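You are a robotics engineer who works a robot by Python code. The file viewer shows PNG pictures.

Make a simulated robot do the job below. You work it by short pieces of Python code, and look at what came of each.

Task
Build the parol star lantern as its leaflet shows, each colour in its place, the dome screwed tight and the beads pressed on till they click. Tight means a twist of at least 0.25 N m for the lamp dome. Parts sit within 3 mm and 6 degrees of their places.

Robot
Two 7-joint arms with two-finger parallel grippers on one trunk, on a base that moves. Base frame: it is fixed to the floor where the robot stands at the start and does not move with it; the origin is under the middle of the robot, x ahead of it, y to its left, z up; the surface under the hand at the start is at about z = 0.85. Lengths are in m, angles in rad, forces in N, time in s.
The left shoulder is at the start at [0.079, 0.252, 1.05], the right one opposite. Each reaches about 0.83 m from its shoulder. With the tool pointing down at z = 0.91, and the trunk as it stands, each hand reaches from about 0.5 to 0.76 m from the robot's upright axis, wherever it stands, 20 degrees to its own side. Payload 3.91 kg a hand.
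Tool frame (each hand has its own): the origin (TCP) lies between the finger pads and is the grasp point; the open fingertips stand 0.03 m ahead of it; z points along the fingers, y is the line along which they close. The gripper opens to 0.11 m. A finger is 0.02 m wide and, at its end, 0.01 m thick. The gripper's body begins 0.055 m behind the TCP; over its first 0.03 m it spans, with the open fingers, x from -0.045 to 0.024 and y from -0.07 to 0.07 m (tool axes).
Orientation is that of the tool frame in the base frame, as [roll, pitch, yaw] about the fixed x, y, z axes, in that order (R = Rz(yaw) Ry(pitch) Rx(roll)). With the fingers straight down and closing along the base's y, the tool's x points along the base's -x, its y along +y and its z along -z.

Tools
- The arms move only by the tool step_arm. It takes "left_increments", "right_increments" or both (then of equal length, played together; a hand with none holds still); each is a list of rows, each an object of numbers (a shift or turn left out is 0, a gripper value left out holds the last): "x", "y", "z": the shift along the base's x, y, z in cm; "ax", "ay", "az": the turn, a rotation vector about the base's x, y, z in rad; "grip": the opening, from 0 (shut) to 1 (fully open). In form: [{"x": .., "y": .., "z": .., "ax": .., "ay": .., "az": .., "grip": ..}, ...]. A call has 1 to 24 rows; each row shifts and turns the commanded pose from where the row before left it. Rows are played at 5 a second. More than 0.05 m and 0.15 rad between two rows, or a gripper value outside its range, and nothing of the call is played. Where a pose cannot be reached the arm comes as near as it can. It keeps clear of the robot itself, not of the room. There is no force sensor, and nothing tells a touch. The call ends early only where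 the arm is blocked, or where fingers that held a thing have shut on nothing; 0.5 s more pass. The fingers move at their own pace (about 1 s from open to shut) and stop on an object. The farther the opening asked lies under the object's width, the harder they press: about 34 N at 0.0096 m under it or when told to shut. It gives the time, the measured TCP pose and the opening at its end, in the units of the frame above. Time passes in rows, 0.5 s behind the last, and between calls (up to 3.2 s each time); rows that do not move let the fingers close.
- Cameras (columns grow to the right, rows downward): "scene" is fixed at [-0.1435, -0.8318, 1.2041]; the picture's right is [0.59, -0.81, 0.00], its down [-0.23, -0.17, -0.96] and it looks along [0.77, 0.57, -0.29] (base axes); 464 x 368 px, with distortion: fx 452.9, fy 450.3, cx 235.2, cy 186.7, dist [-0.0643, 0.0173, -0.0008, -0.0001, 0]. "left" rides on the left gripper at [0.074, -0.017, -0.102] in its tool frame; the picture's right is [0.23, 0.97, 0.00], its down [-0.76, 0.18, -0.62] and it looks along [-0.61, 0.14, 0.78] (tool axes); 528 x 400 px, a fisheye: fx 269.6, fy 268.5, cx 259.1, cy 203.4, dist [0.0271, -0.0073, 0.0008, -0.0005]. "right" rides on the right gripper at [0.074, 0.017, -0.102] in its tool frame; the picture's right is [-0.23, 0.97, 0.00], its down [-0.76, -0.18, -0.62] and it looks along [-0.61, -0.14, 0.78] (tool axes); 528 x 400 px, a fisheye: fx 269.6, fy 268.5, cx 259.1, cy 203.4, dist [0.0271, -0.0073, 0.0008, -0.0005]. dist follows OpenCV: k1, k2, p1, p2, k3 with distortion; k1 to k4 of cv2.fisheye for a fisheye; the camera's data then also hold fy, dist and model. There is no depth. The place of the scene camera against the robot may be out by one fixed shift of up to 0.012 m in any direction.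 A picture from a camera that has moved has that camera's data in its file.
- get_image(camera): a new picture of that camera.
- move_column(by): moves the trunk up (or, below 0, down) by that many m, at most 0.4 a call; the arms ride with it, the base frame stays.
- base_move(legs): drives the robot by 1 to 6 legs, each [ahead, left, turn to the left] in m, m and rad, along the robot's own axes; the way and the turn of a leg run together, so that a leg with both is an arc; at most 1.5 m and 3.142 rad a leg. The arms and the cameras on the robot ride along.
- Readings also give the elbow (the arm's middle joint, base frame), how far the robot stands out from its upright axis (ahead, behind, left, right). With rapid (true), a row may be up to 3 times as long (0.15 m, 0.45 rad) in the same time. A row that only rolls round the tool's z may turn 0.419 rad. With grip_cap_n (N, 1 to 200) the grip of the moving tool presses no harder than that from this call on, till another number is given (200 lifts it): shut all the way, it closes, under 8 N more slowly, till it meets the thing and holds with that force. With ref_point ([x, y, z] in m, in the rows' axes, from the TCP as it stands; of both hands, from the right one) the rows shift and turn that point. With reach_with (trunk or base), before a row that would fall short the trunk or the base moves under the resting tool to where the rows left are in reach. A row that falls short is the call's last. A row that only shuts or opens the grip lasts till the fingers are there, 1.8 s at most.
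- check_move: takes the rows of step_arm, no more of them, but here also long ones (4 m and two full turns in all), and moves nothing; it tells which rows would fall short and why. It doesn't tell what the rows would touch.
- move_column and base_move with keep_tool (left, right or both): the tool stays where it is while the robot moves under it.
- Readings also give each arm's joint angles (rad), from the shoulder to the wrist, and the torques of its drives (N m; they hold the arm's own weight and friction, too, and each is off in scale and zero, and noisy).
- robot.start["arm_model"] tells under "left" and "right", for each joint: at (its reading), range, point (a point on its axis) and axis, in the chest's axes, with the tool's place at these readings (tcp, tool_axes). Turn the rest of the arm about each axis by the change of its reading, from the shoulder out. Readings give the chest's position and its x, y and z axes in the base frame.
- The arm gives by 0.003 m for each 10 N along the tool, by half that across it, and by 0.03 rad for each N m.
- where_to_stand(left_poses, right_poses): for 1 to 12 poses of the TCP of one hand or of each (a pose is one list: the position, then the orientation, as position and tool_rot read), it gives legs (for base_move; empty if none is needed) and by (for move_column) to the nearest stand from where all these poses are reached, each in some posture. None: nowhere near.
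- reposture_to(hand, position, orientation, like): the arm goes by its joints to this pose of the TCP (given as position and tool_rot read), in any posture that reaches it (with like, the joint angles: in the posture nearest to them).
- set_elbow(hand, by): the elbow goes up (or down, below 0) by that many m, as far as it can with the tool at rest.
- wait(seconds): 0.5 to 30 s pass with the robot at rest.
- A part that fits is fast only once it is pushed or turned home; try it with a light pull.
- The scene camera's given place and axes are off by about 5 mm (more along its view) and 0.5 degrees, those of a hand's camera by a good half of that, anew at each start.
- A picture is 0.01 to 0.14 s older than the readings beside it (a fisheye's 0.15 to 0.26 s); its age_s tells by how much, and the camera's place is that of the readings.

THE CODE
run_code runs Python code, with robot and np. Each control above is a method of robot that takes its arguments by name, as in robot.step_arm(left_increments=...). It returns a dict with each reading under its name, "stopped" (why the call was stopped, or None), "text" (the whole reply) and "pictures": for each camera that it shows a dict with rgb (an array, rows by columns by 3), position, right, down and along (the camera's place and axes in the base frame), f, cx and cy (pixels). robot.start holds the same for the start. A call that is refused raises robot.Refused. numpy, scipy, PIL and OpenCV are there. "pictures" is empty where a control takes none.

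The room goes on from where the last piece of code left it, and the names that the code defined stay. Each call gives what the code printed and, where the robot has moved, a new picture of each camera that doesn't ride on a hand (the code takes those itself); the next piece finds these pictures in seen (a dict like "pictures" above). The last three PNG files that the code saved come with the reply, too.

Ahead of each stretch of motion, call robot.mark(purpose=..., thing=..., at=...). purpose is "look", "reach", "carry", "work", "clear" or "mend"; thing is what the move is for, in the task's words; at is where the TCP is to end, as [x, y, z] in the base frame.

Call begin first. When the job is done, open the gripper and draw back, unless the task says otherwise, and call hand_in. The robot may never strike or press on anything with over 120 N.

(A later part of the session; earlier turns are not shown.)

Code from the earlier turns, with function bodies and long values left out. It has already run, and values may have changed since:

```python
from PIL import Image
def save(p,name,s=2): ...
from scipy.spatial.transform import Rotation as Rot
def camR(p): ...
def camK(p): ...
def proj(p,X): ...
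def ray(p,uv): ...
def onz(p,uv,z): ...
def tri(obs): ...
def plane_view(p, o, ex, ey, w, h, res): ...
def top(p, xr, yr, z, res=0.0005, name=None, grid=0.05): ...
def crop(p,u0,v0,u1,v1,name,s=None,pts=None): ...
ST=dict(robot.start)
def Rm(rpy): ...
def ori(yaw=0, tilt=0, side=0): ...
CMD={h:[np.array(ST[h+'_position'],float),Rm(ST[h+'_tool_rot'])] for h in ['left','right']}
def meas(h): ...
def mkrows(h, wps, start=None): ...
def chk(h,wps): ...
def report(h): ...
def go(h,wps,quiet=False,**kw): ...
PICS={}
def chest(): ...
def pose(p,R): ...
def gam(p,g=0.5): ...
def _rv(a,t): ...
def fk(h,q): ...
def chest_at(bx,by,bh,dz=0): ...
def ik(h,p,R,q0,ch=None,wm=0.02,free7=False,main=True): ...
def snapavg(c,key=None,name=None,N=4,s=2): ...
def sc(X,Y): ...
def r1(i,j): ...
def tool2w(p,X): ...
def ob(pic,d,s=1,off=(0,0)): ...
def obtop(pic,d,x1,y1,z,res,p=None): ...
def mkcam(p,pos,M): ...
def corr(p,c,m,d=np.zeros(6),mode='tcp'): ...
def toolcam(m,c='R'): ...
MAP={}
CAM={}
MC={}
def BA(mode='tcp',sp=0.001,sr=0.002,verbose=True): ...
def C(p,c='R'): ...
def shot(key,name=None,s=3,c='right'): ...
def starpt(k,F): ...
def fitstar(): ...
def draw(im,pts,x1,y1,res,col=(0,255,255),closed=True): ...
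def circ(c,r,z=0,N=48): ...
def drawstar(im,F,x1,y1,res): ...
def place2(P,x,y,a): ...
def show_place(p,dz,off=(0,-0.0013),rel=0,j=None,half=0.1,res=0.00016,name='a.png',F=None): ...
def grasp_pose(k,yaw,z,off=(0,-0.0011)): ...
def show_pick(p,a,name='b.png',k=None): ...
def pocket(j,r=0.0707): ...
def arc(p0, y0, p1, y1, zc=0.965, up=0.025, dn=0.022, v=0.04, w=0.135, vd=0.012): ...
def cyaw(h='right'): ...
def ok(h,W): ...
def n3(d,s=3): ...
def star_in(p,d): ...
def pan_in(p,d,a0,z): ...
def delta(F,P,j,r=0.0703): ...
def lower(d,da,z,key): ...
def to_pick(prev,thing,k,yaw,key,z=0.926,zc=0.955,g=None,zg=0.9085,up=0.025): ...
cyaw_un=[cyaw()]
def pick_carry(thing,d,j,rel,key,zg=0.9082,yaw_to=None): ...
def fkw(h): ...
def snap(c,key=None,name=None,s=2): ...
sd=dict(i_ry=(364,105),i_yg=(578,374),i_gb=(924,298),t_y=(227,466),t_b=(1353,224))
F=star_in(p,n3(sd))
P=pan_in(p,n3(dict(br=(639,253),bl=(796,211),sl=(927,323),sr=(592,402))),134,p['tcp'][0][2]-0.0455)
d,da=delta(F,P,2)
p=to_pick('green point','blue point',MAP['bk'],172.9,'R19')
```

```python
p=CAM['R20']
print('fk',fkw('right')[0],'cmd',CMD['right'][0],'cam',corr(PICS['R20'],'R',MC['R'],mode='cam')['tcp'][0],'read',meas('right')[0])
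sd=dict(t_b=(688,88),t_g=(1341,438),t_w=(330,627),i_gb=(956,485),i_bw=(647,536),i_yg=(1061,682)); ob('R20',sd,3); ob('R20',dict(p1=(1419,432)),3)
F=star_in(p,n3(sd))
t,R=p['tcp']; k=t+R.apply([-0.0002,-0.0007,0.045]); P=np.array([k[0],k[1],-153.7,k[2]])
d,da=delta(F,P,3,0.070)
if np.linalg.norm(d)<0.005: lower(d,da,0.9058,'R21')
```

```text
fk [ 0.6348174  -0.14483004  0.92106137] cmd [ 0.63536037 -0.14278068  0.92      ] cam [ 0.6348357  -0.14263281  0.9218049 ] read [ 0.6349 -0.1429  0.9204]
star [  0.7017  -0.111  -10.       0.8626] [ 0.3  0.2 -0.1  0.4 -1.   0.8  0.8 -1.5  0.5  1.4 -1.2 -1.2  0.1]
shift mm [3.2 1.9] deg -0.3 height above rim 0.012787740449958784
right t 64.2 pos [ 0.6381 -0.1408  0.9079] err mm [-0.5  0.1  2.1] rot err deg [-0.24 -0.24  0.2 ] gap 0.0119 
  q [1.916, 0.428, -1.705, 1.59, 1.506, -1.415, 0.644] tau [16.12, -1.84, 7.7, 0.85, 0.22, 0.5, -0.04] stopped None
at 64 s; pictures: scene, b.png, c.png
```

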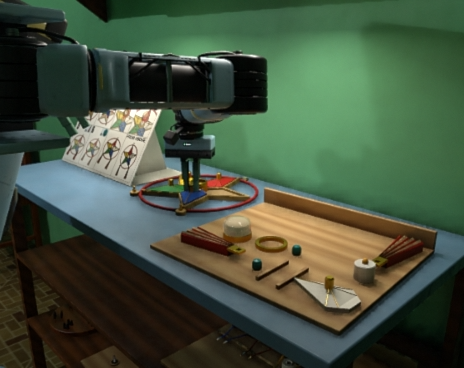

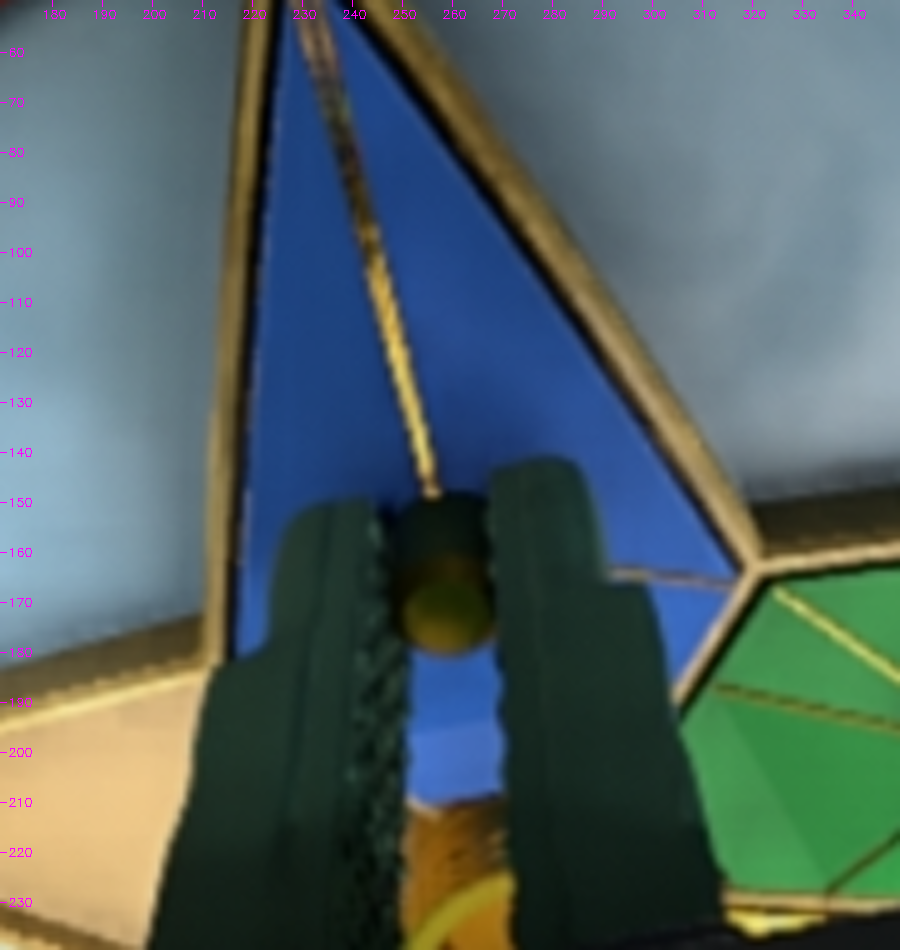

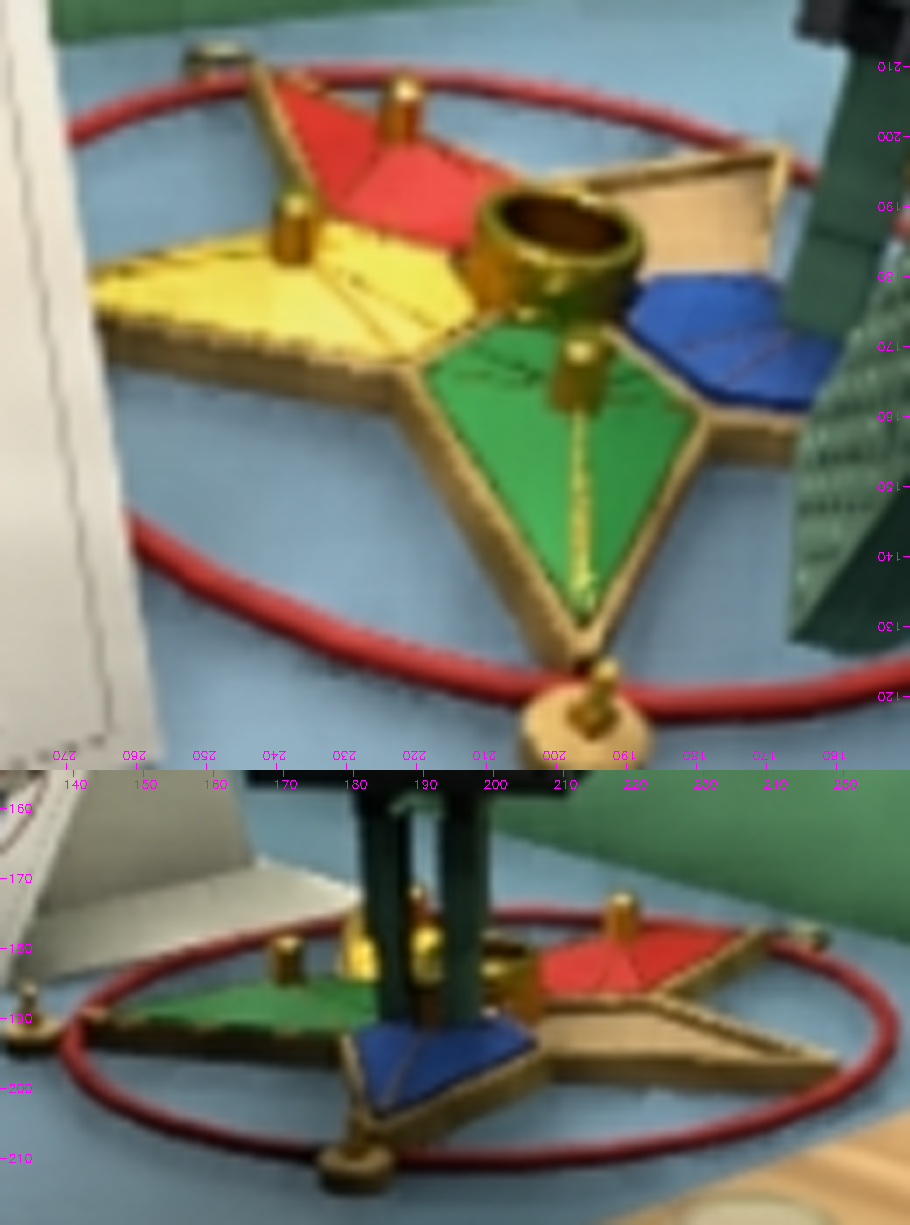

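```python
c=CMD['right'][0]; u=np.array([np.cos(np.radians(206)),np.sin(np.radians(206)),0])
go('right',[dict(p=c+u*0.0014+[0,0,0.001],n=1),dict(p=c+u*0.0014+[0,0,-0.0005],n=1)])
def views(key):
    p=shot(key); crop(p,160,20,360,240,'b.png')
    l=shot('L2',c='left'); a=crop(l,150,110,280,220,None,s=7)
    s=shot('S2',c='scene'); b=crop(s,130,155,260,220,None,s=7); Image.fromarray(np.vstack([a[::-1,::-1],b])).save('c.png')
views('R22')
```

```text
right t 64.8 pos [ 0.6381 -0.1405  0.9078] err mm [0.8 1.  2.5] rot err deg [-0.24 -0.24  0.2 ] gap 0.0119 
  q [1.915, 0.429, -1.705, 1.592, 1.506, -1.414, 0.646] tau [15.43, -2.02, 7.22, 0.5, 0.29, 0.49, -0.08] stopped None
at 65 s; pictures: scene, b.png, c.png
```

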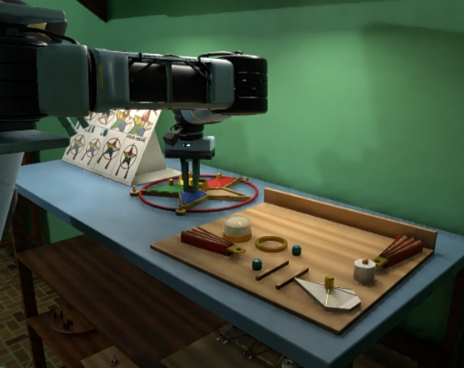

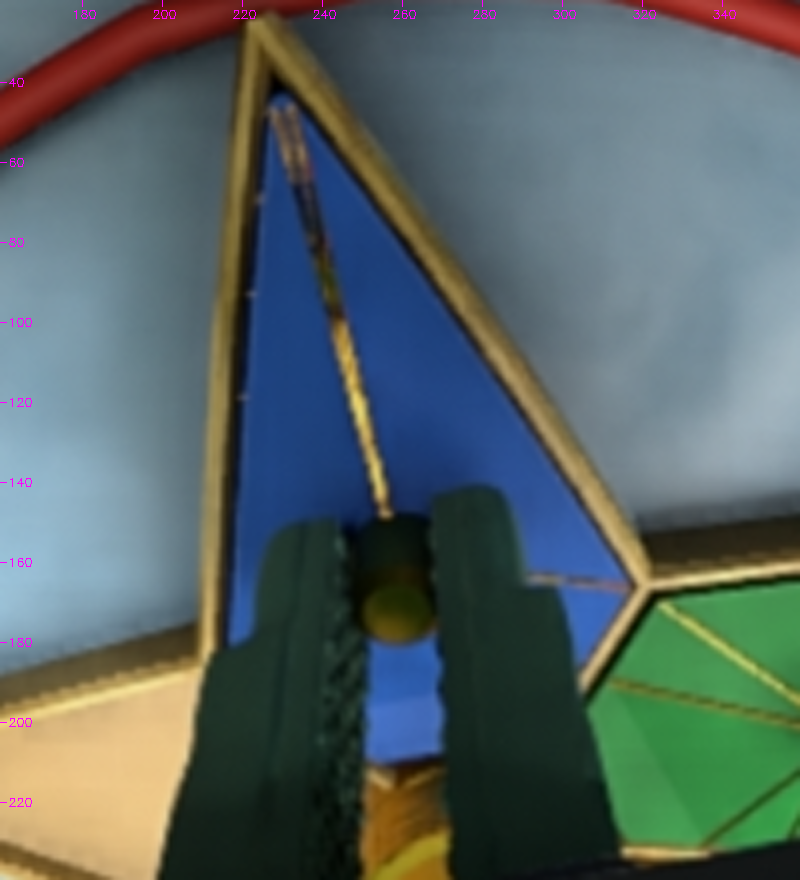

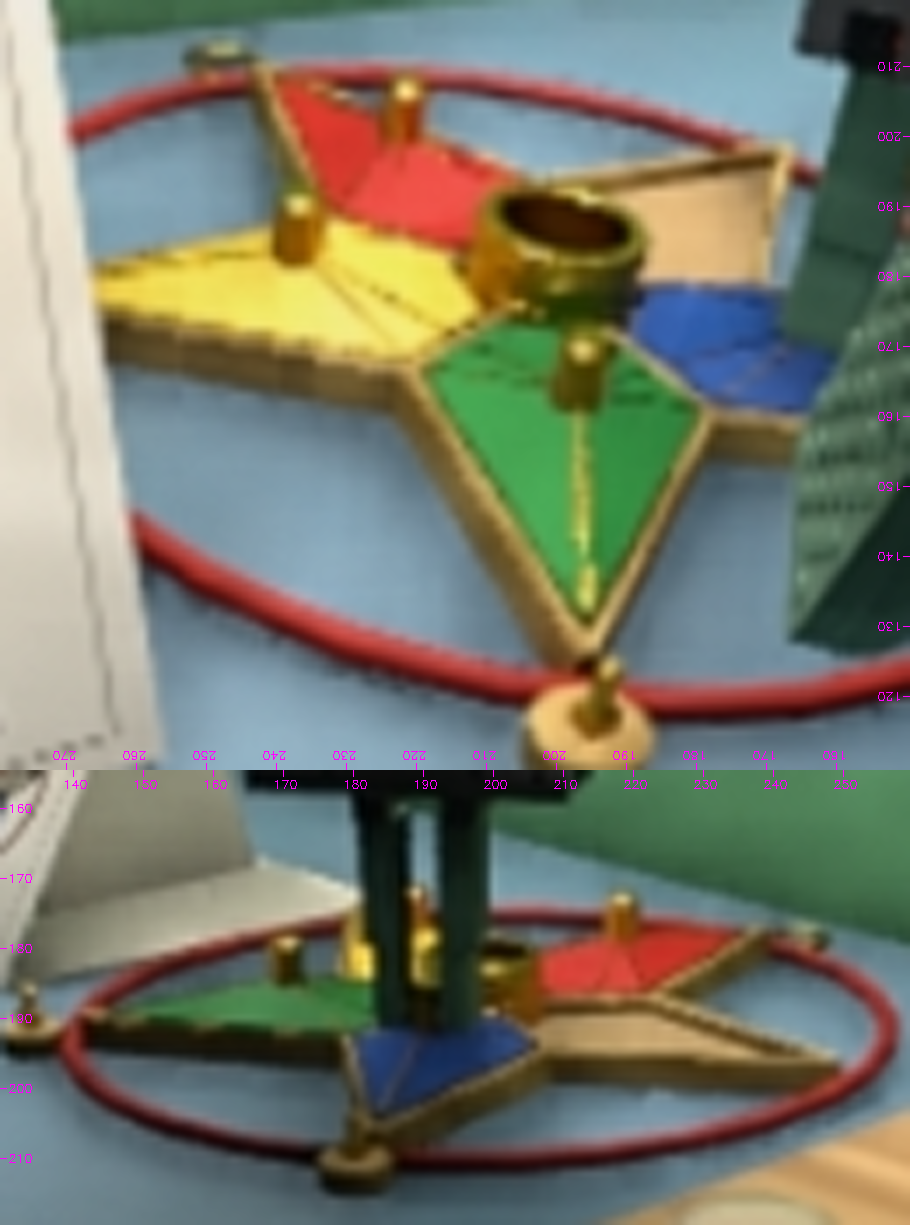

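```python
robot.mark(purpose='clear',thing='blue point',at=(CMD['right'][0]+[0,0,0.025]).tolist())
go('right',[dict(g=0.034,n=1)])
views('R23')
cyaw_un[0]=cyaw()
tp,tR=grasp_pose(MAP['wk'],79,0.926); W=arc(CMD['right'][0],cyaw_un[0],tp,79,zc=0.955,dn=0.012)
print(len(W)); chk('right',W+[dict(p=tp-[0,0,0.018])])
s=CAM['S2']; crop(s,220,200,400,320,'a.png',pts=proj(s,[MAP[k] for k in ['wk','wt','b1','b2','ring','flame']]))
```

```text
right t 65.4 pos [ 0.6373 -0.1411  0.9045] err mm [-0.   0.4 -0.8] rot err deg [0.11 0.12 0.2 ] gap 0.0339 
  q [1.909, 0.431, -1.703, 1.59, 1.508, -1.408, 0.641] tau [17.76, -0.38, 8.1, 0.45, -0.03, 0.06, -0.01] stopped None
19
every row is in reach
at 65 s; pictures: scene, b.png, c.png, a.png
```

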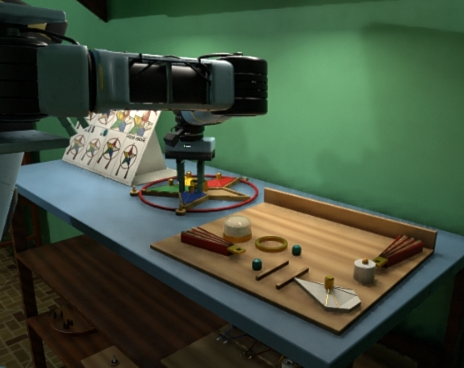

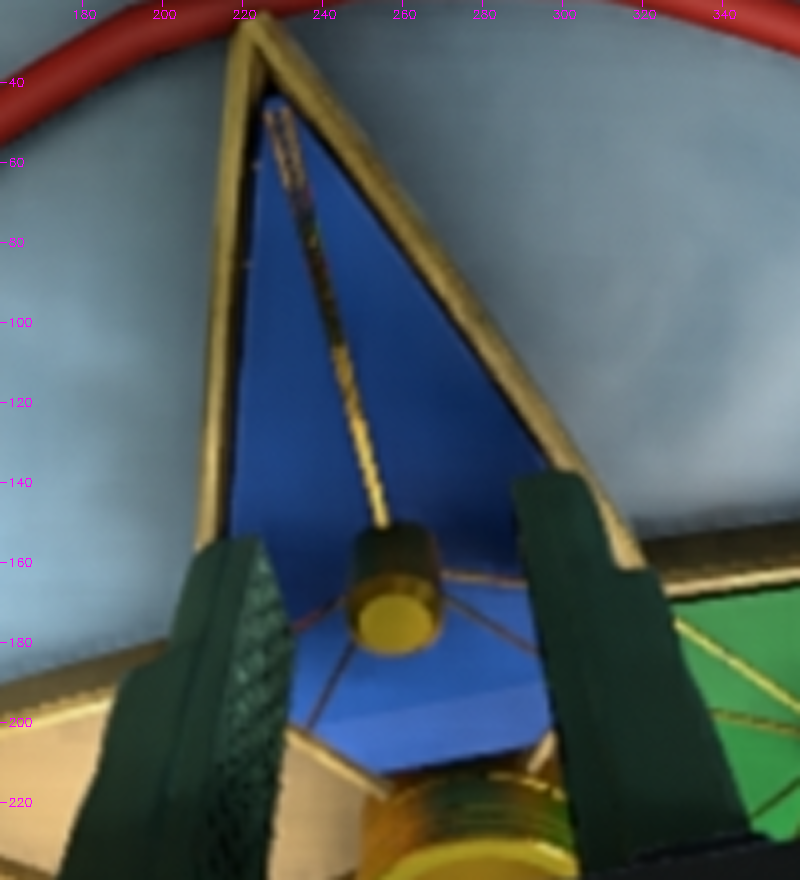

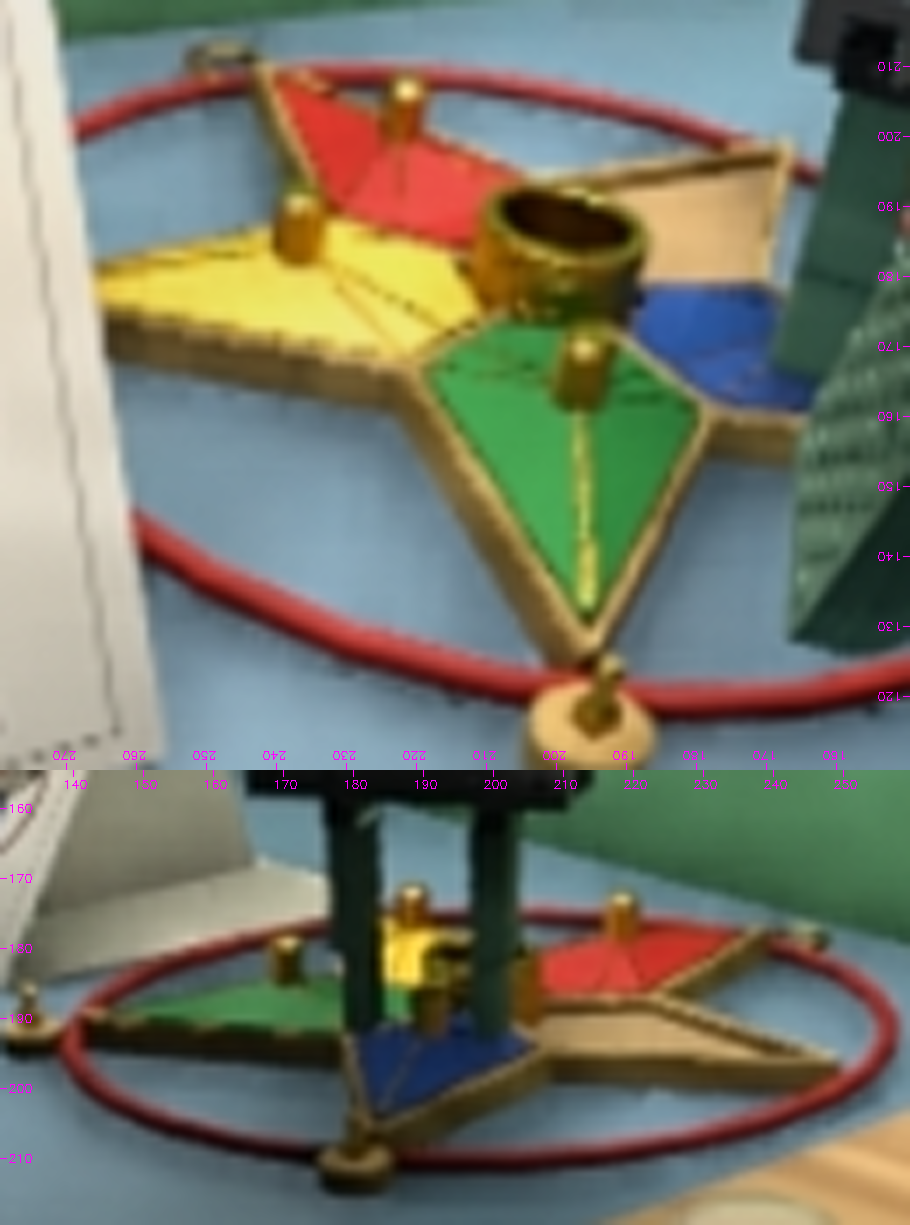

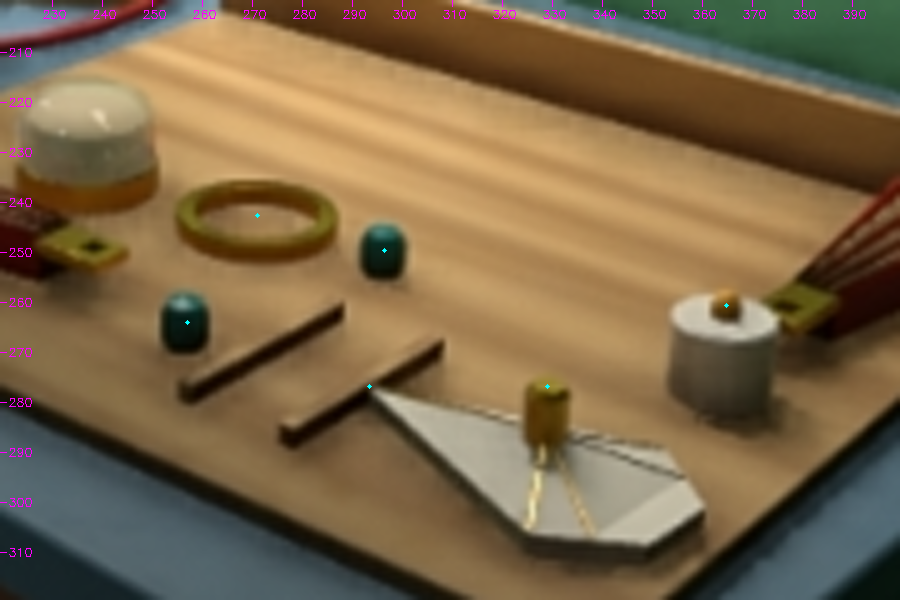

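```python
p=to_pick('blue point','white point',MAP['wk'],79,'R24',up=0.028); show_pick(p,79); print(ST['right_elbow'],ST['chest position'])
```

```text
every row is in reach
right t 69.9 pos [ 0.4077 -0.6044  0.9281] err mm [-1.5  1.6  2.1] rot err deg [-0.12 -0.01 -0.01] gap 0.0339 
  q [1.998, 1.784, -1.747, 1.902, 1.513, -1.421, -1.326] tau [3.68, -0.82, 7.72, 0.33, -0.09, 0.07, 0.0] stopped None
[0.1012, -0.5926, 1.166] [0.1661, -0.0109, 1.1775]
at 70 s; pictures: scene, a.png, b.png
```

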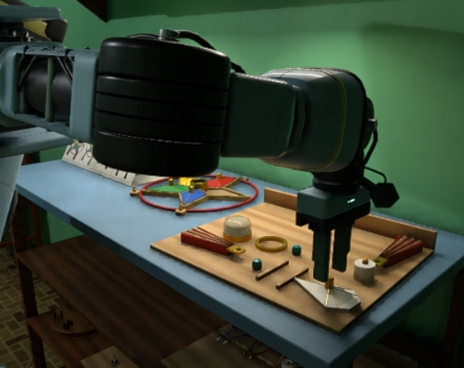

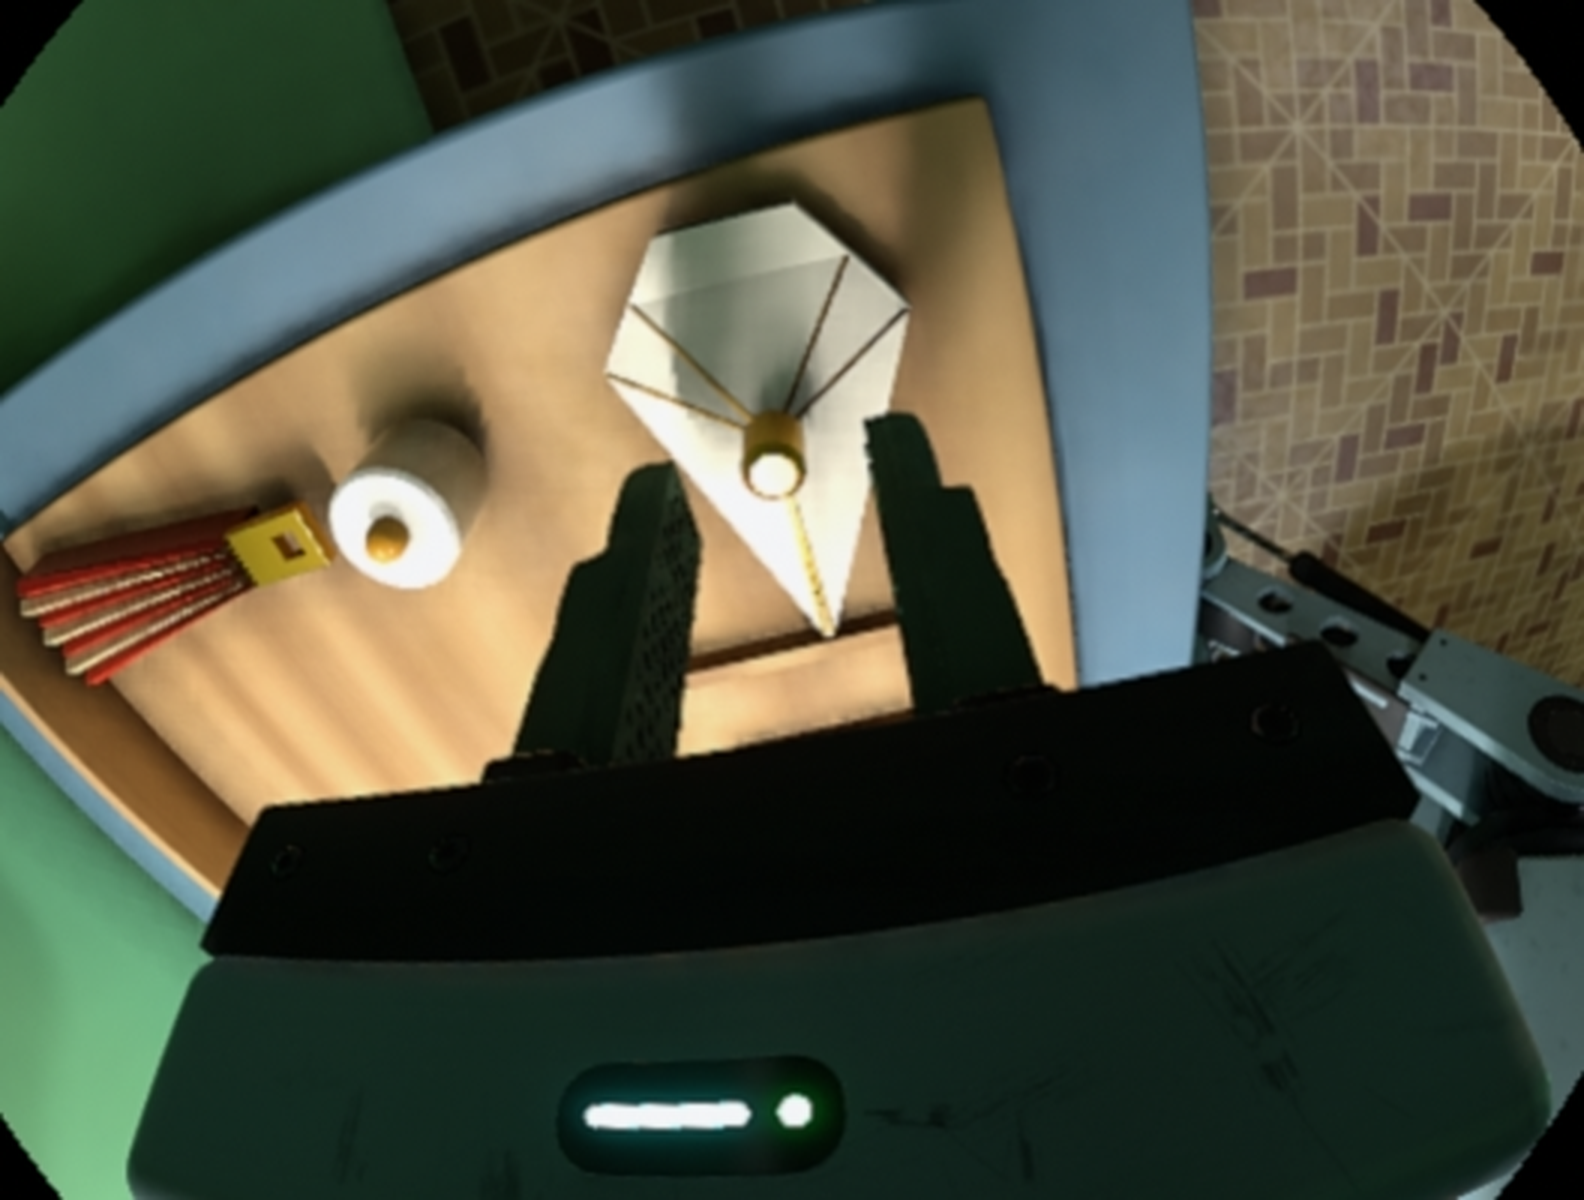

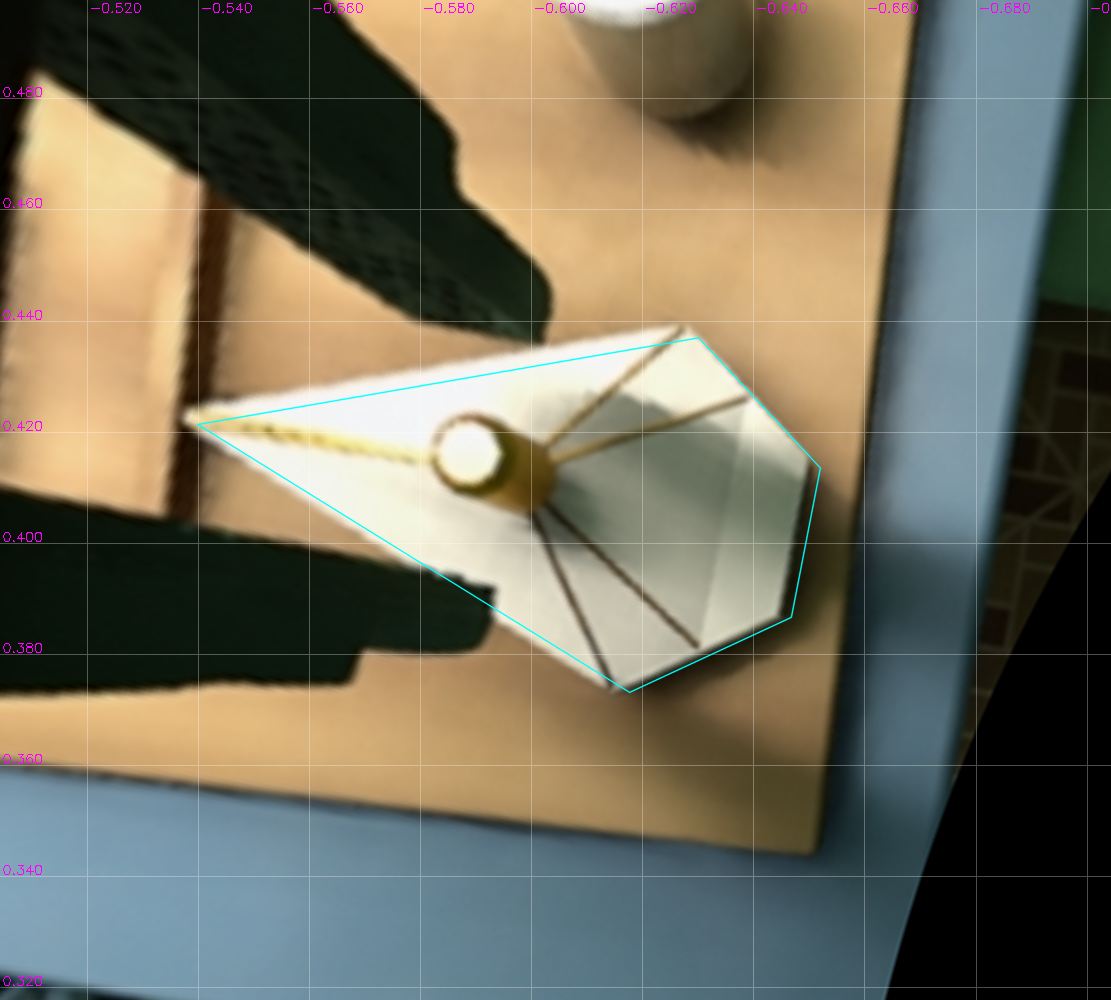

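```python
ob('R24',dict(wk=(773,474),flame=(387,539),e2=(287,545)),3)
pick_carry('white point',[0.0007,0.0015],4,0,'R25',yaw_to=-82)
```

```text
right t 71.9 pos [ 0.4088 -0.6045  0.9091] err mm [-1.1  0.   0.9] rot err deg [-0.12 -0.01 -0.13] gap 0.0117 
  q [1.967, 1.772, -1.78, 1.894, 1.501, -1.36, -1.318] tau [4.35, -0.2, 7.97, 0.09, 0.02, -0.01, -0.04] stopped None
every row is in reach
right t 78.2 pos [ 0.7095 -0.1825  0.9202] err mm [-1.8  0.3  0.2] rot err deg [ 0.11  0.05 -0.17] gap 0.0118 
  q [1.939, 0.38, -1.698, 1.258, 1.583, -1.424, 2.239] tau [19.74, 0.25, 7.47, 0.03, -0.04, 0.13, -0.02] stopped None
knob [ 0.70817291 -0.18259438  0.87420087] -81.96692125311614
at 78 s; pictures: scene, b.png, c.png, a.png
```

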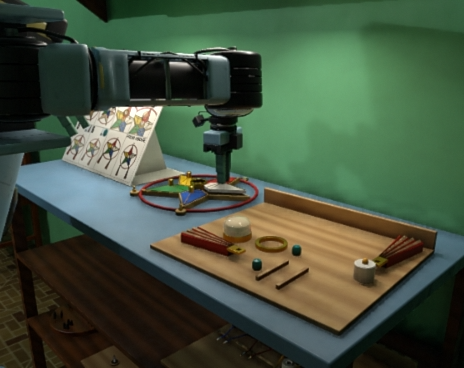

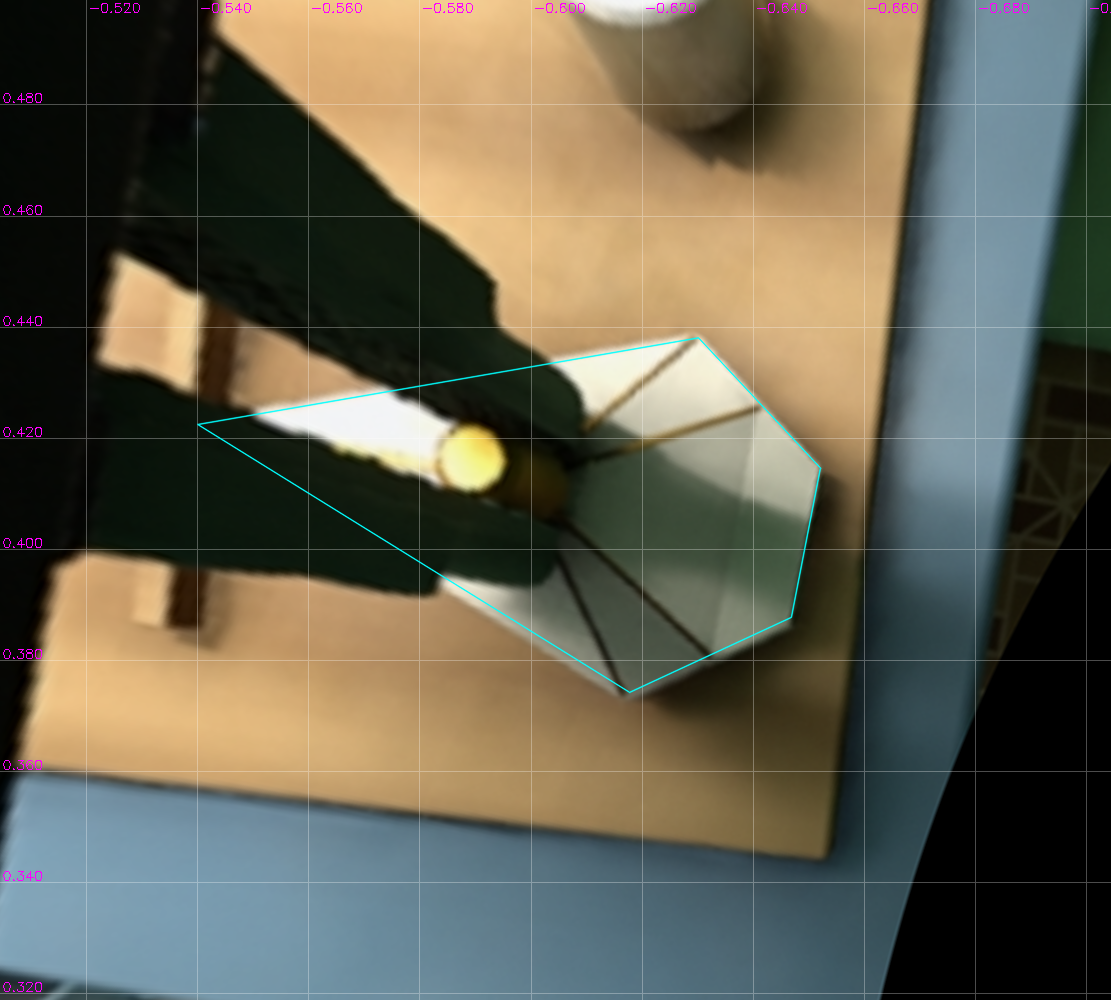

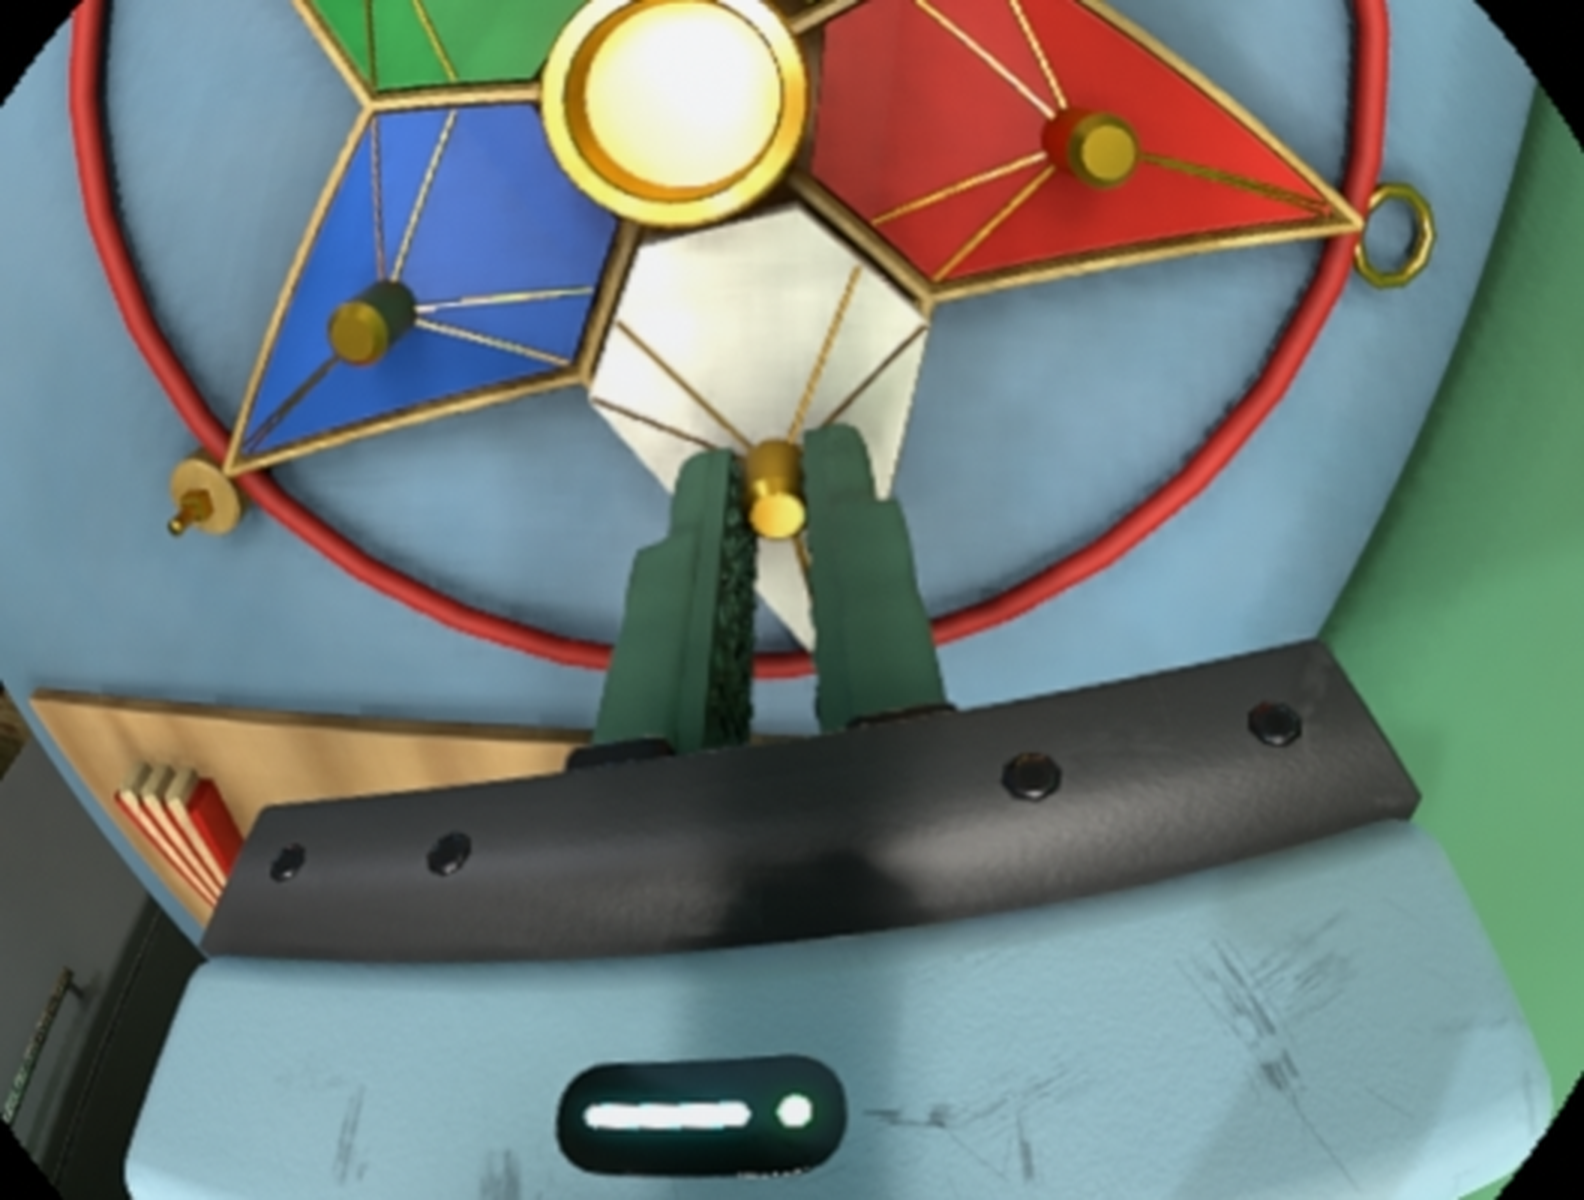

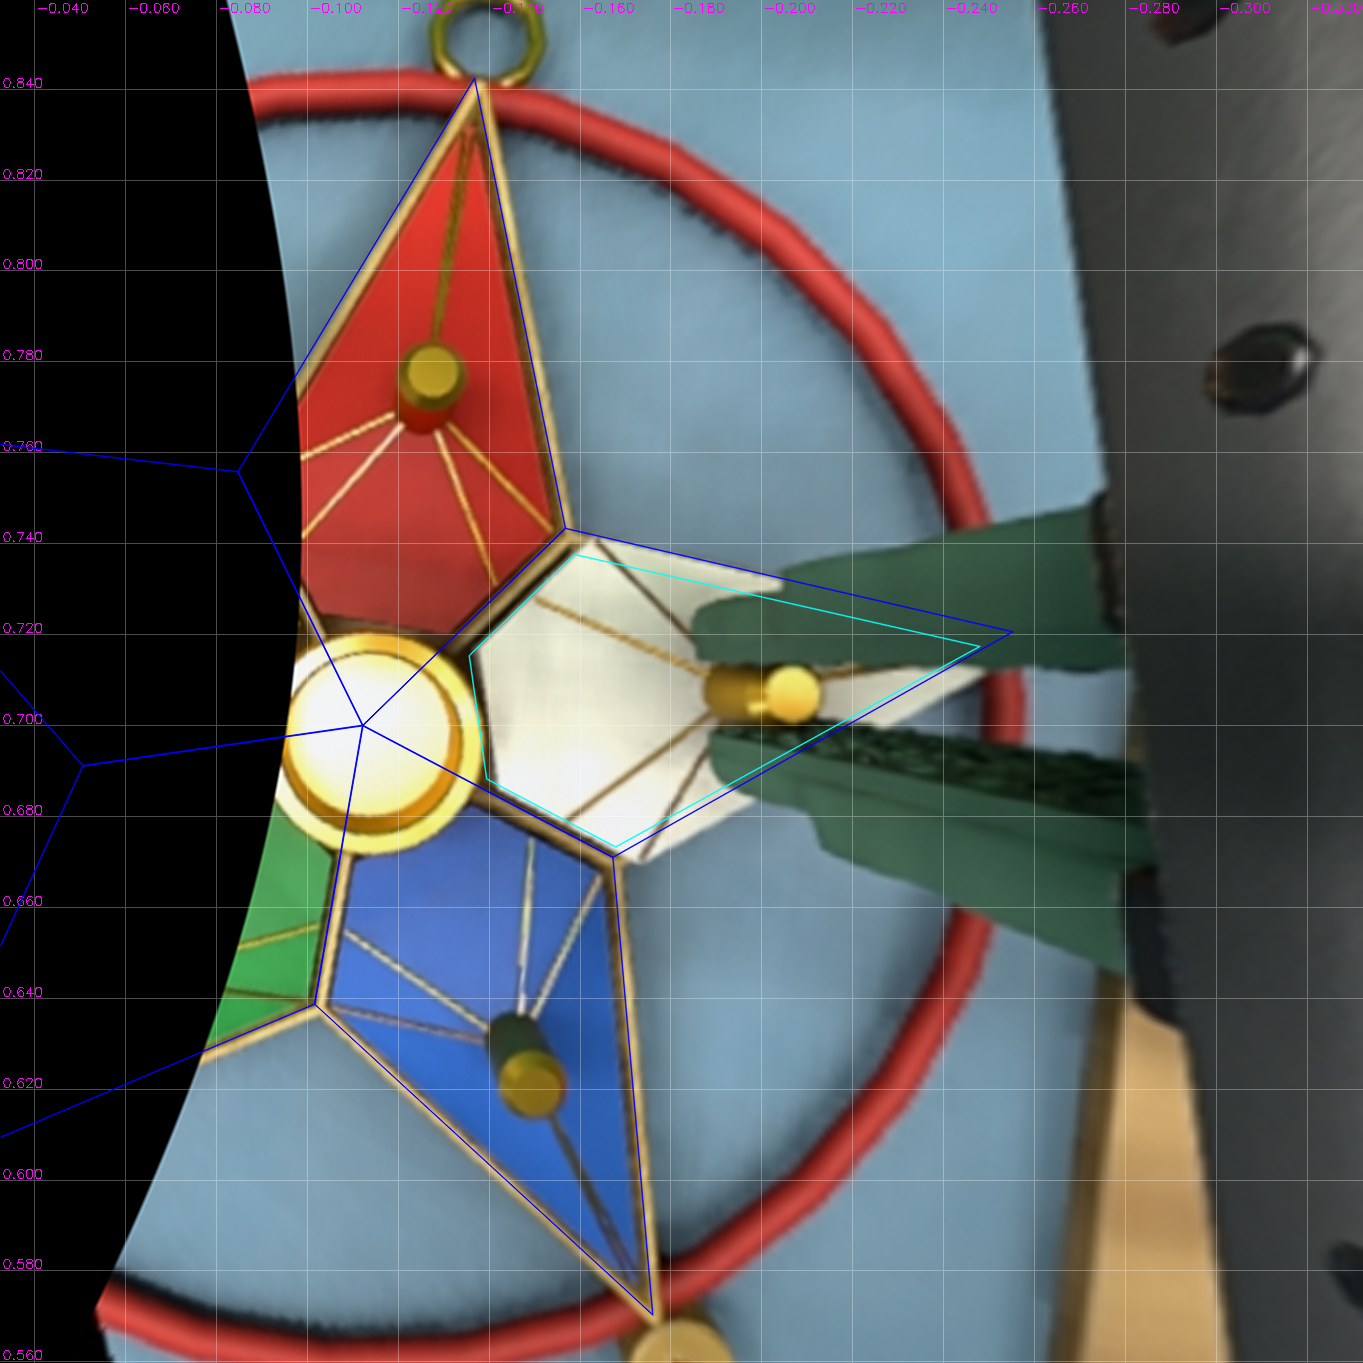

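```python
p=CAM['R25']
print('fk',fkw('right')[0],'cmd',CMD['right'][0],'cam',corr(PICS['R25'],'R',MC['R'],mode='cam')['tcp'][0],'read',meas('right')[0])
sd=dict(i_gb=(369,104),i_bw=(583,376),i_wr=(930,295),t_b=(227,472),t_r=(1361,224)); ob('R25',sd,3); ob('R25',dict(p2=(176,527),hub=(674,99)),3)
F=star_in(p,n3(sd))
P=pan_in(p,n3(dict(br=(638,248),bl=(797,206),sl=(929,320),sr=(589,399))),-82,p['tcp'][0][2]-0.0455)
d,da=delta(F,P,4,0.070)
if np.linalg.norm(d)<0.004: lower(d,da*0.5,0.9058,'R26')
```

```text
fk [ 0.70986796 -0.18173678  0.91958446] cmd [ 0.71128672 -0.18281211  0.92      ] cam [ 0.71052687 -0.1826764   0.921377  ] read [ 0.7095 -0.1825  0.9202]
star [ 0.6987 -0.1129 -9.8329  0.8623] [-0.1 -0.2  0.3 -0.   0.2  0.8 -0.3 -0.1 -0.3 -0.5 -0.1]
panel [  0.7095  -0.1817 -81.2918   0.877 ] [ 1.2 -0.7 -1.1  0.2 -0.9  0.2  0.9 -0.   1.5] dz 0.0432203002947219
shift mm [-0.9 -0.5] deg -0.54 height above rim 0.014694707541963337
right t 79.3 pos [ 0.7101 -0.1825  0.9074] err mm [-0.3  0.8  1.6] rot err deg [0.11 0.05 0.1 ] gap 0.0118 
  q [1.918, 0.38, -1.702, 1.255, 1.567, -1.407, 2.239] tau [18.57, -0.38, 7.2, -0.53, -0.02, 0.04, -0.09] stopped None
at 79 s; pictures: scene, b.png, c.png
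```

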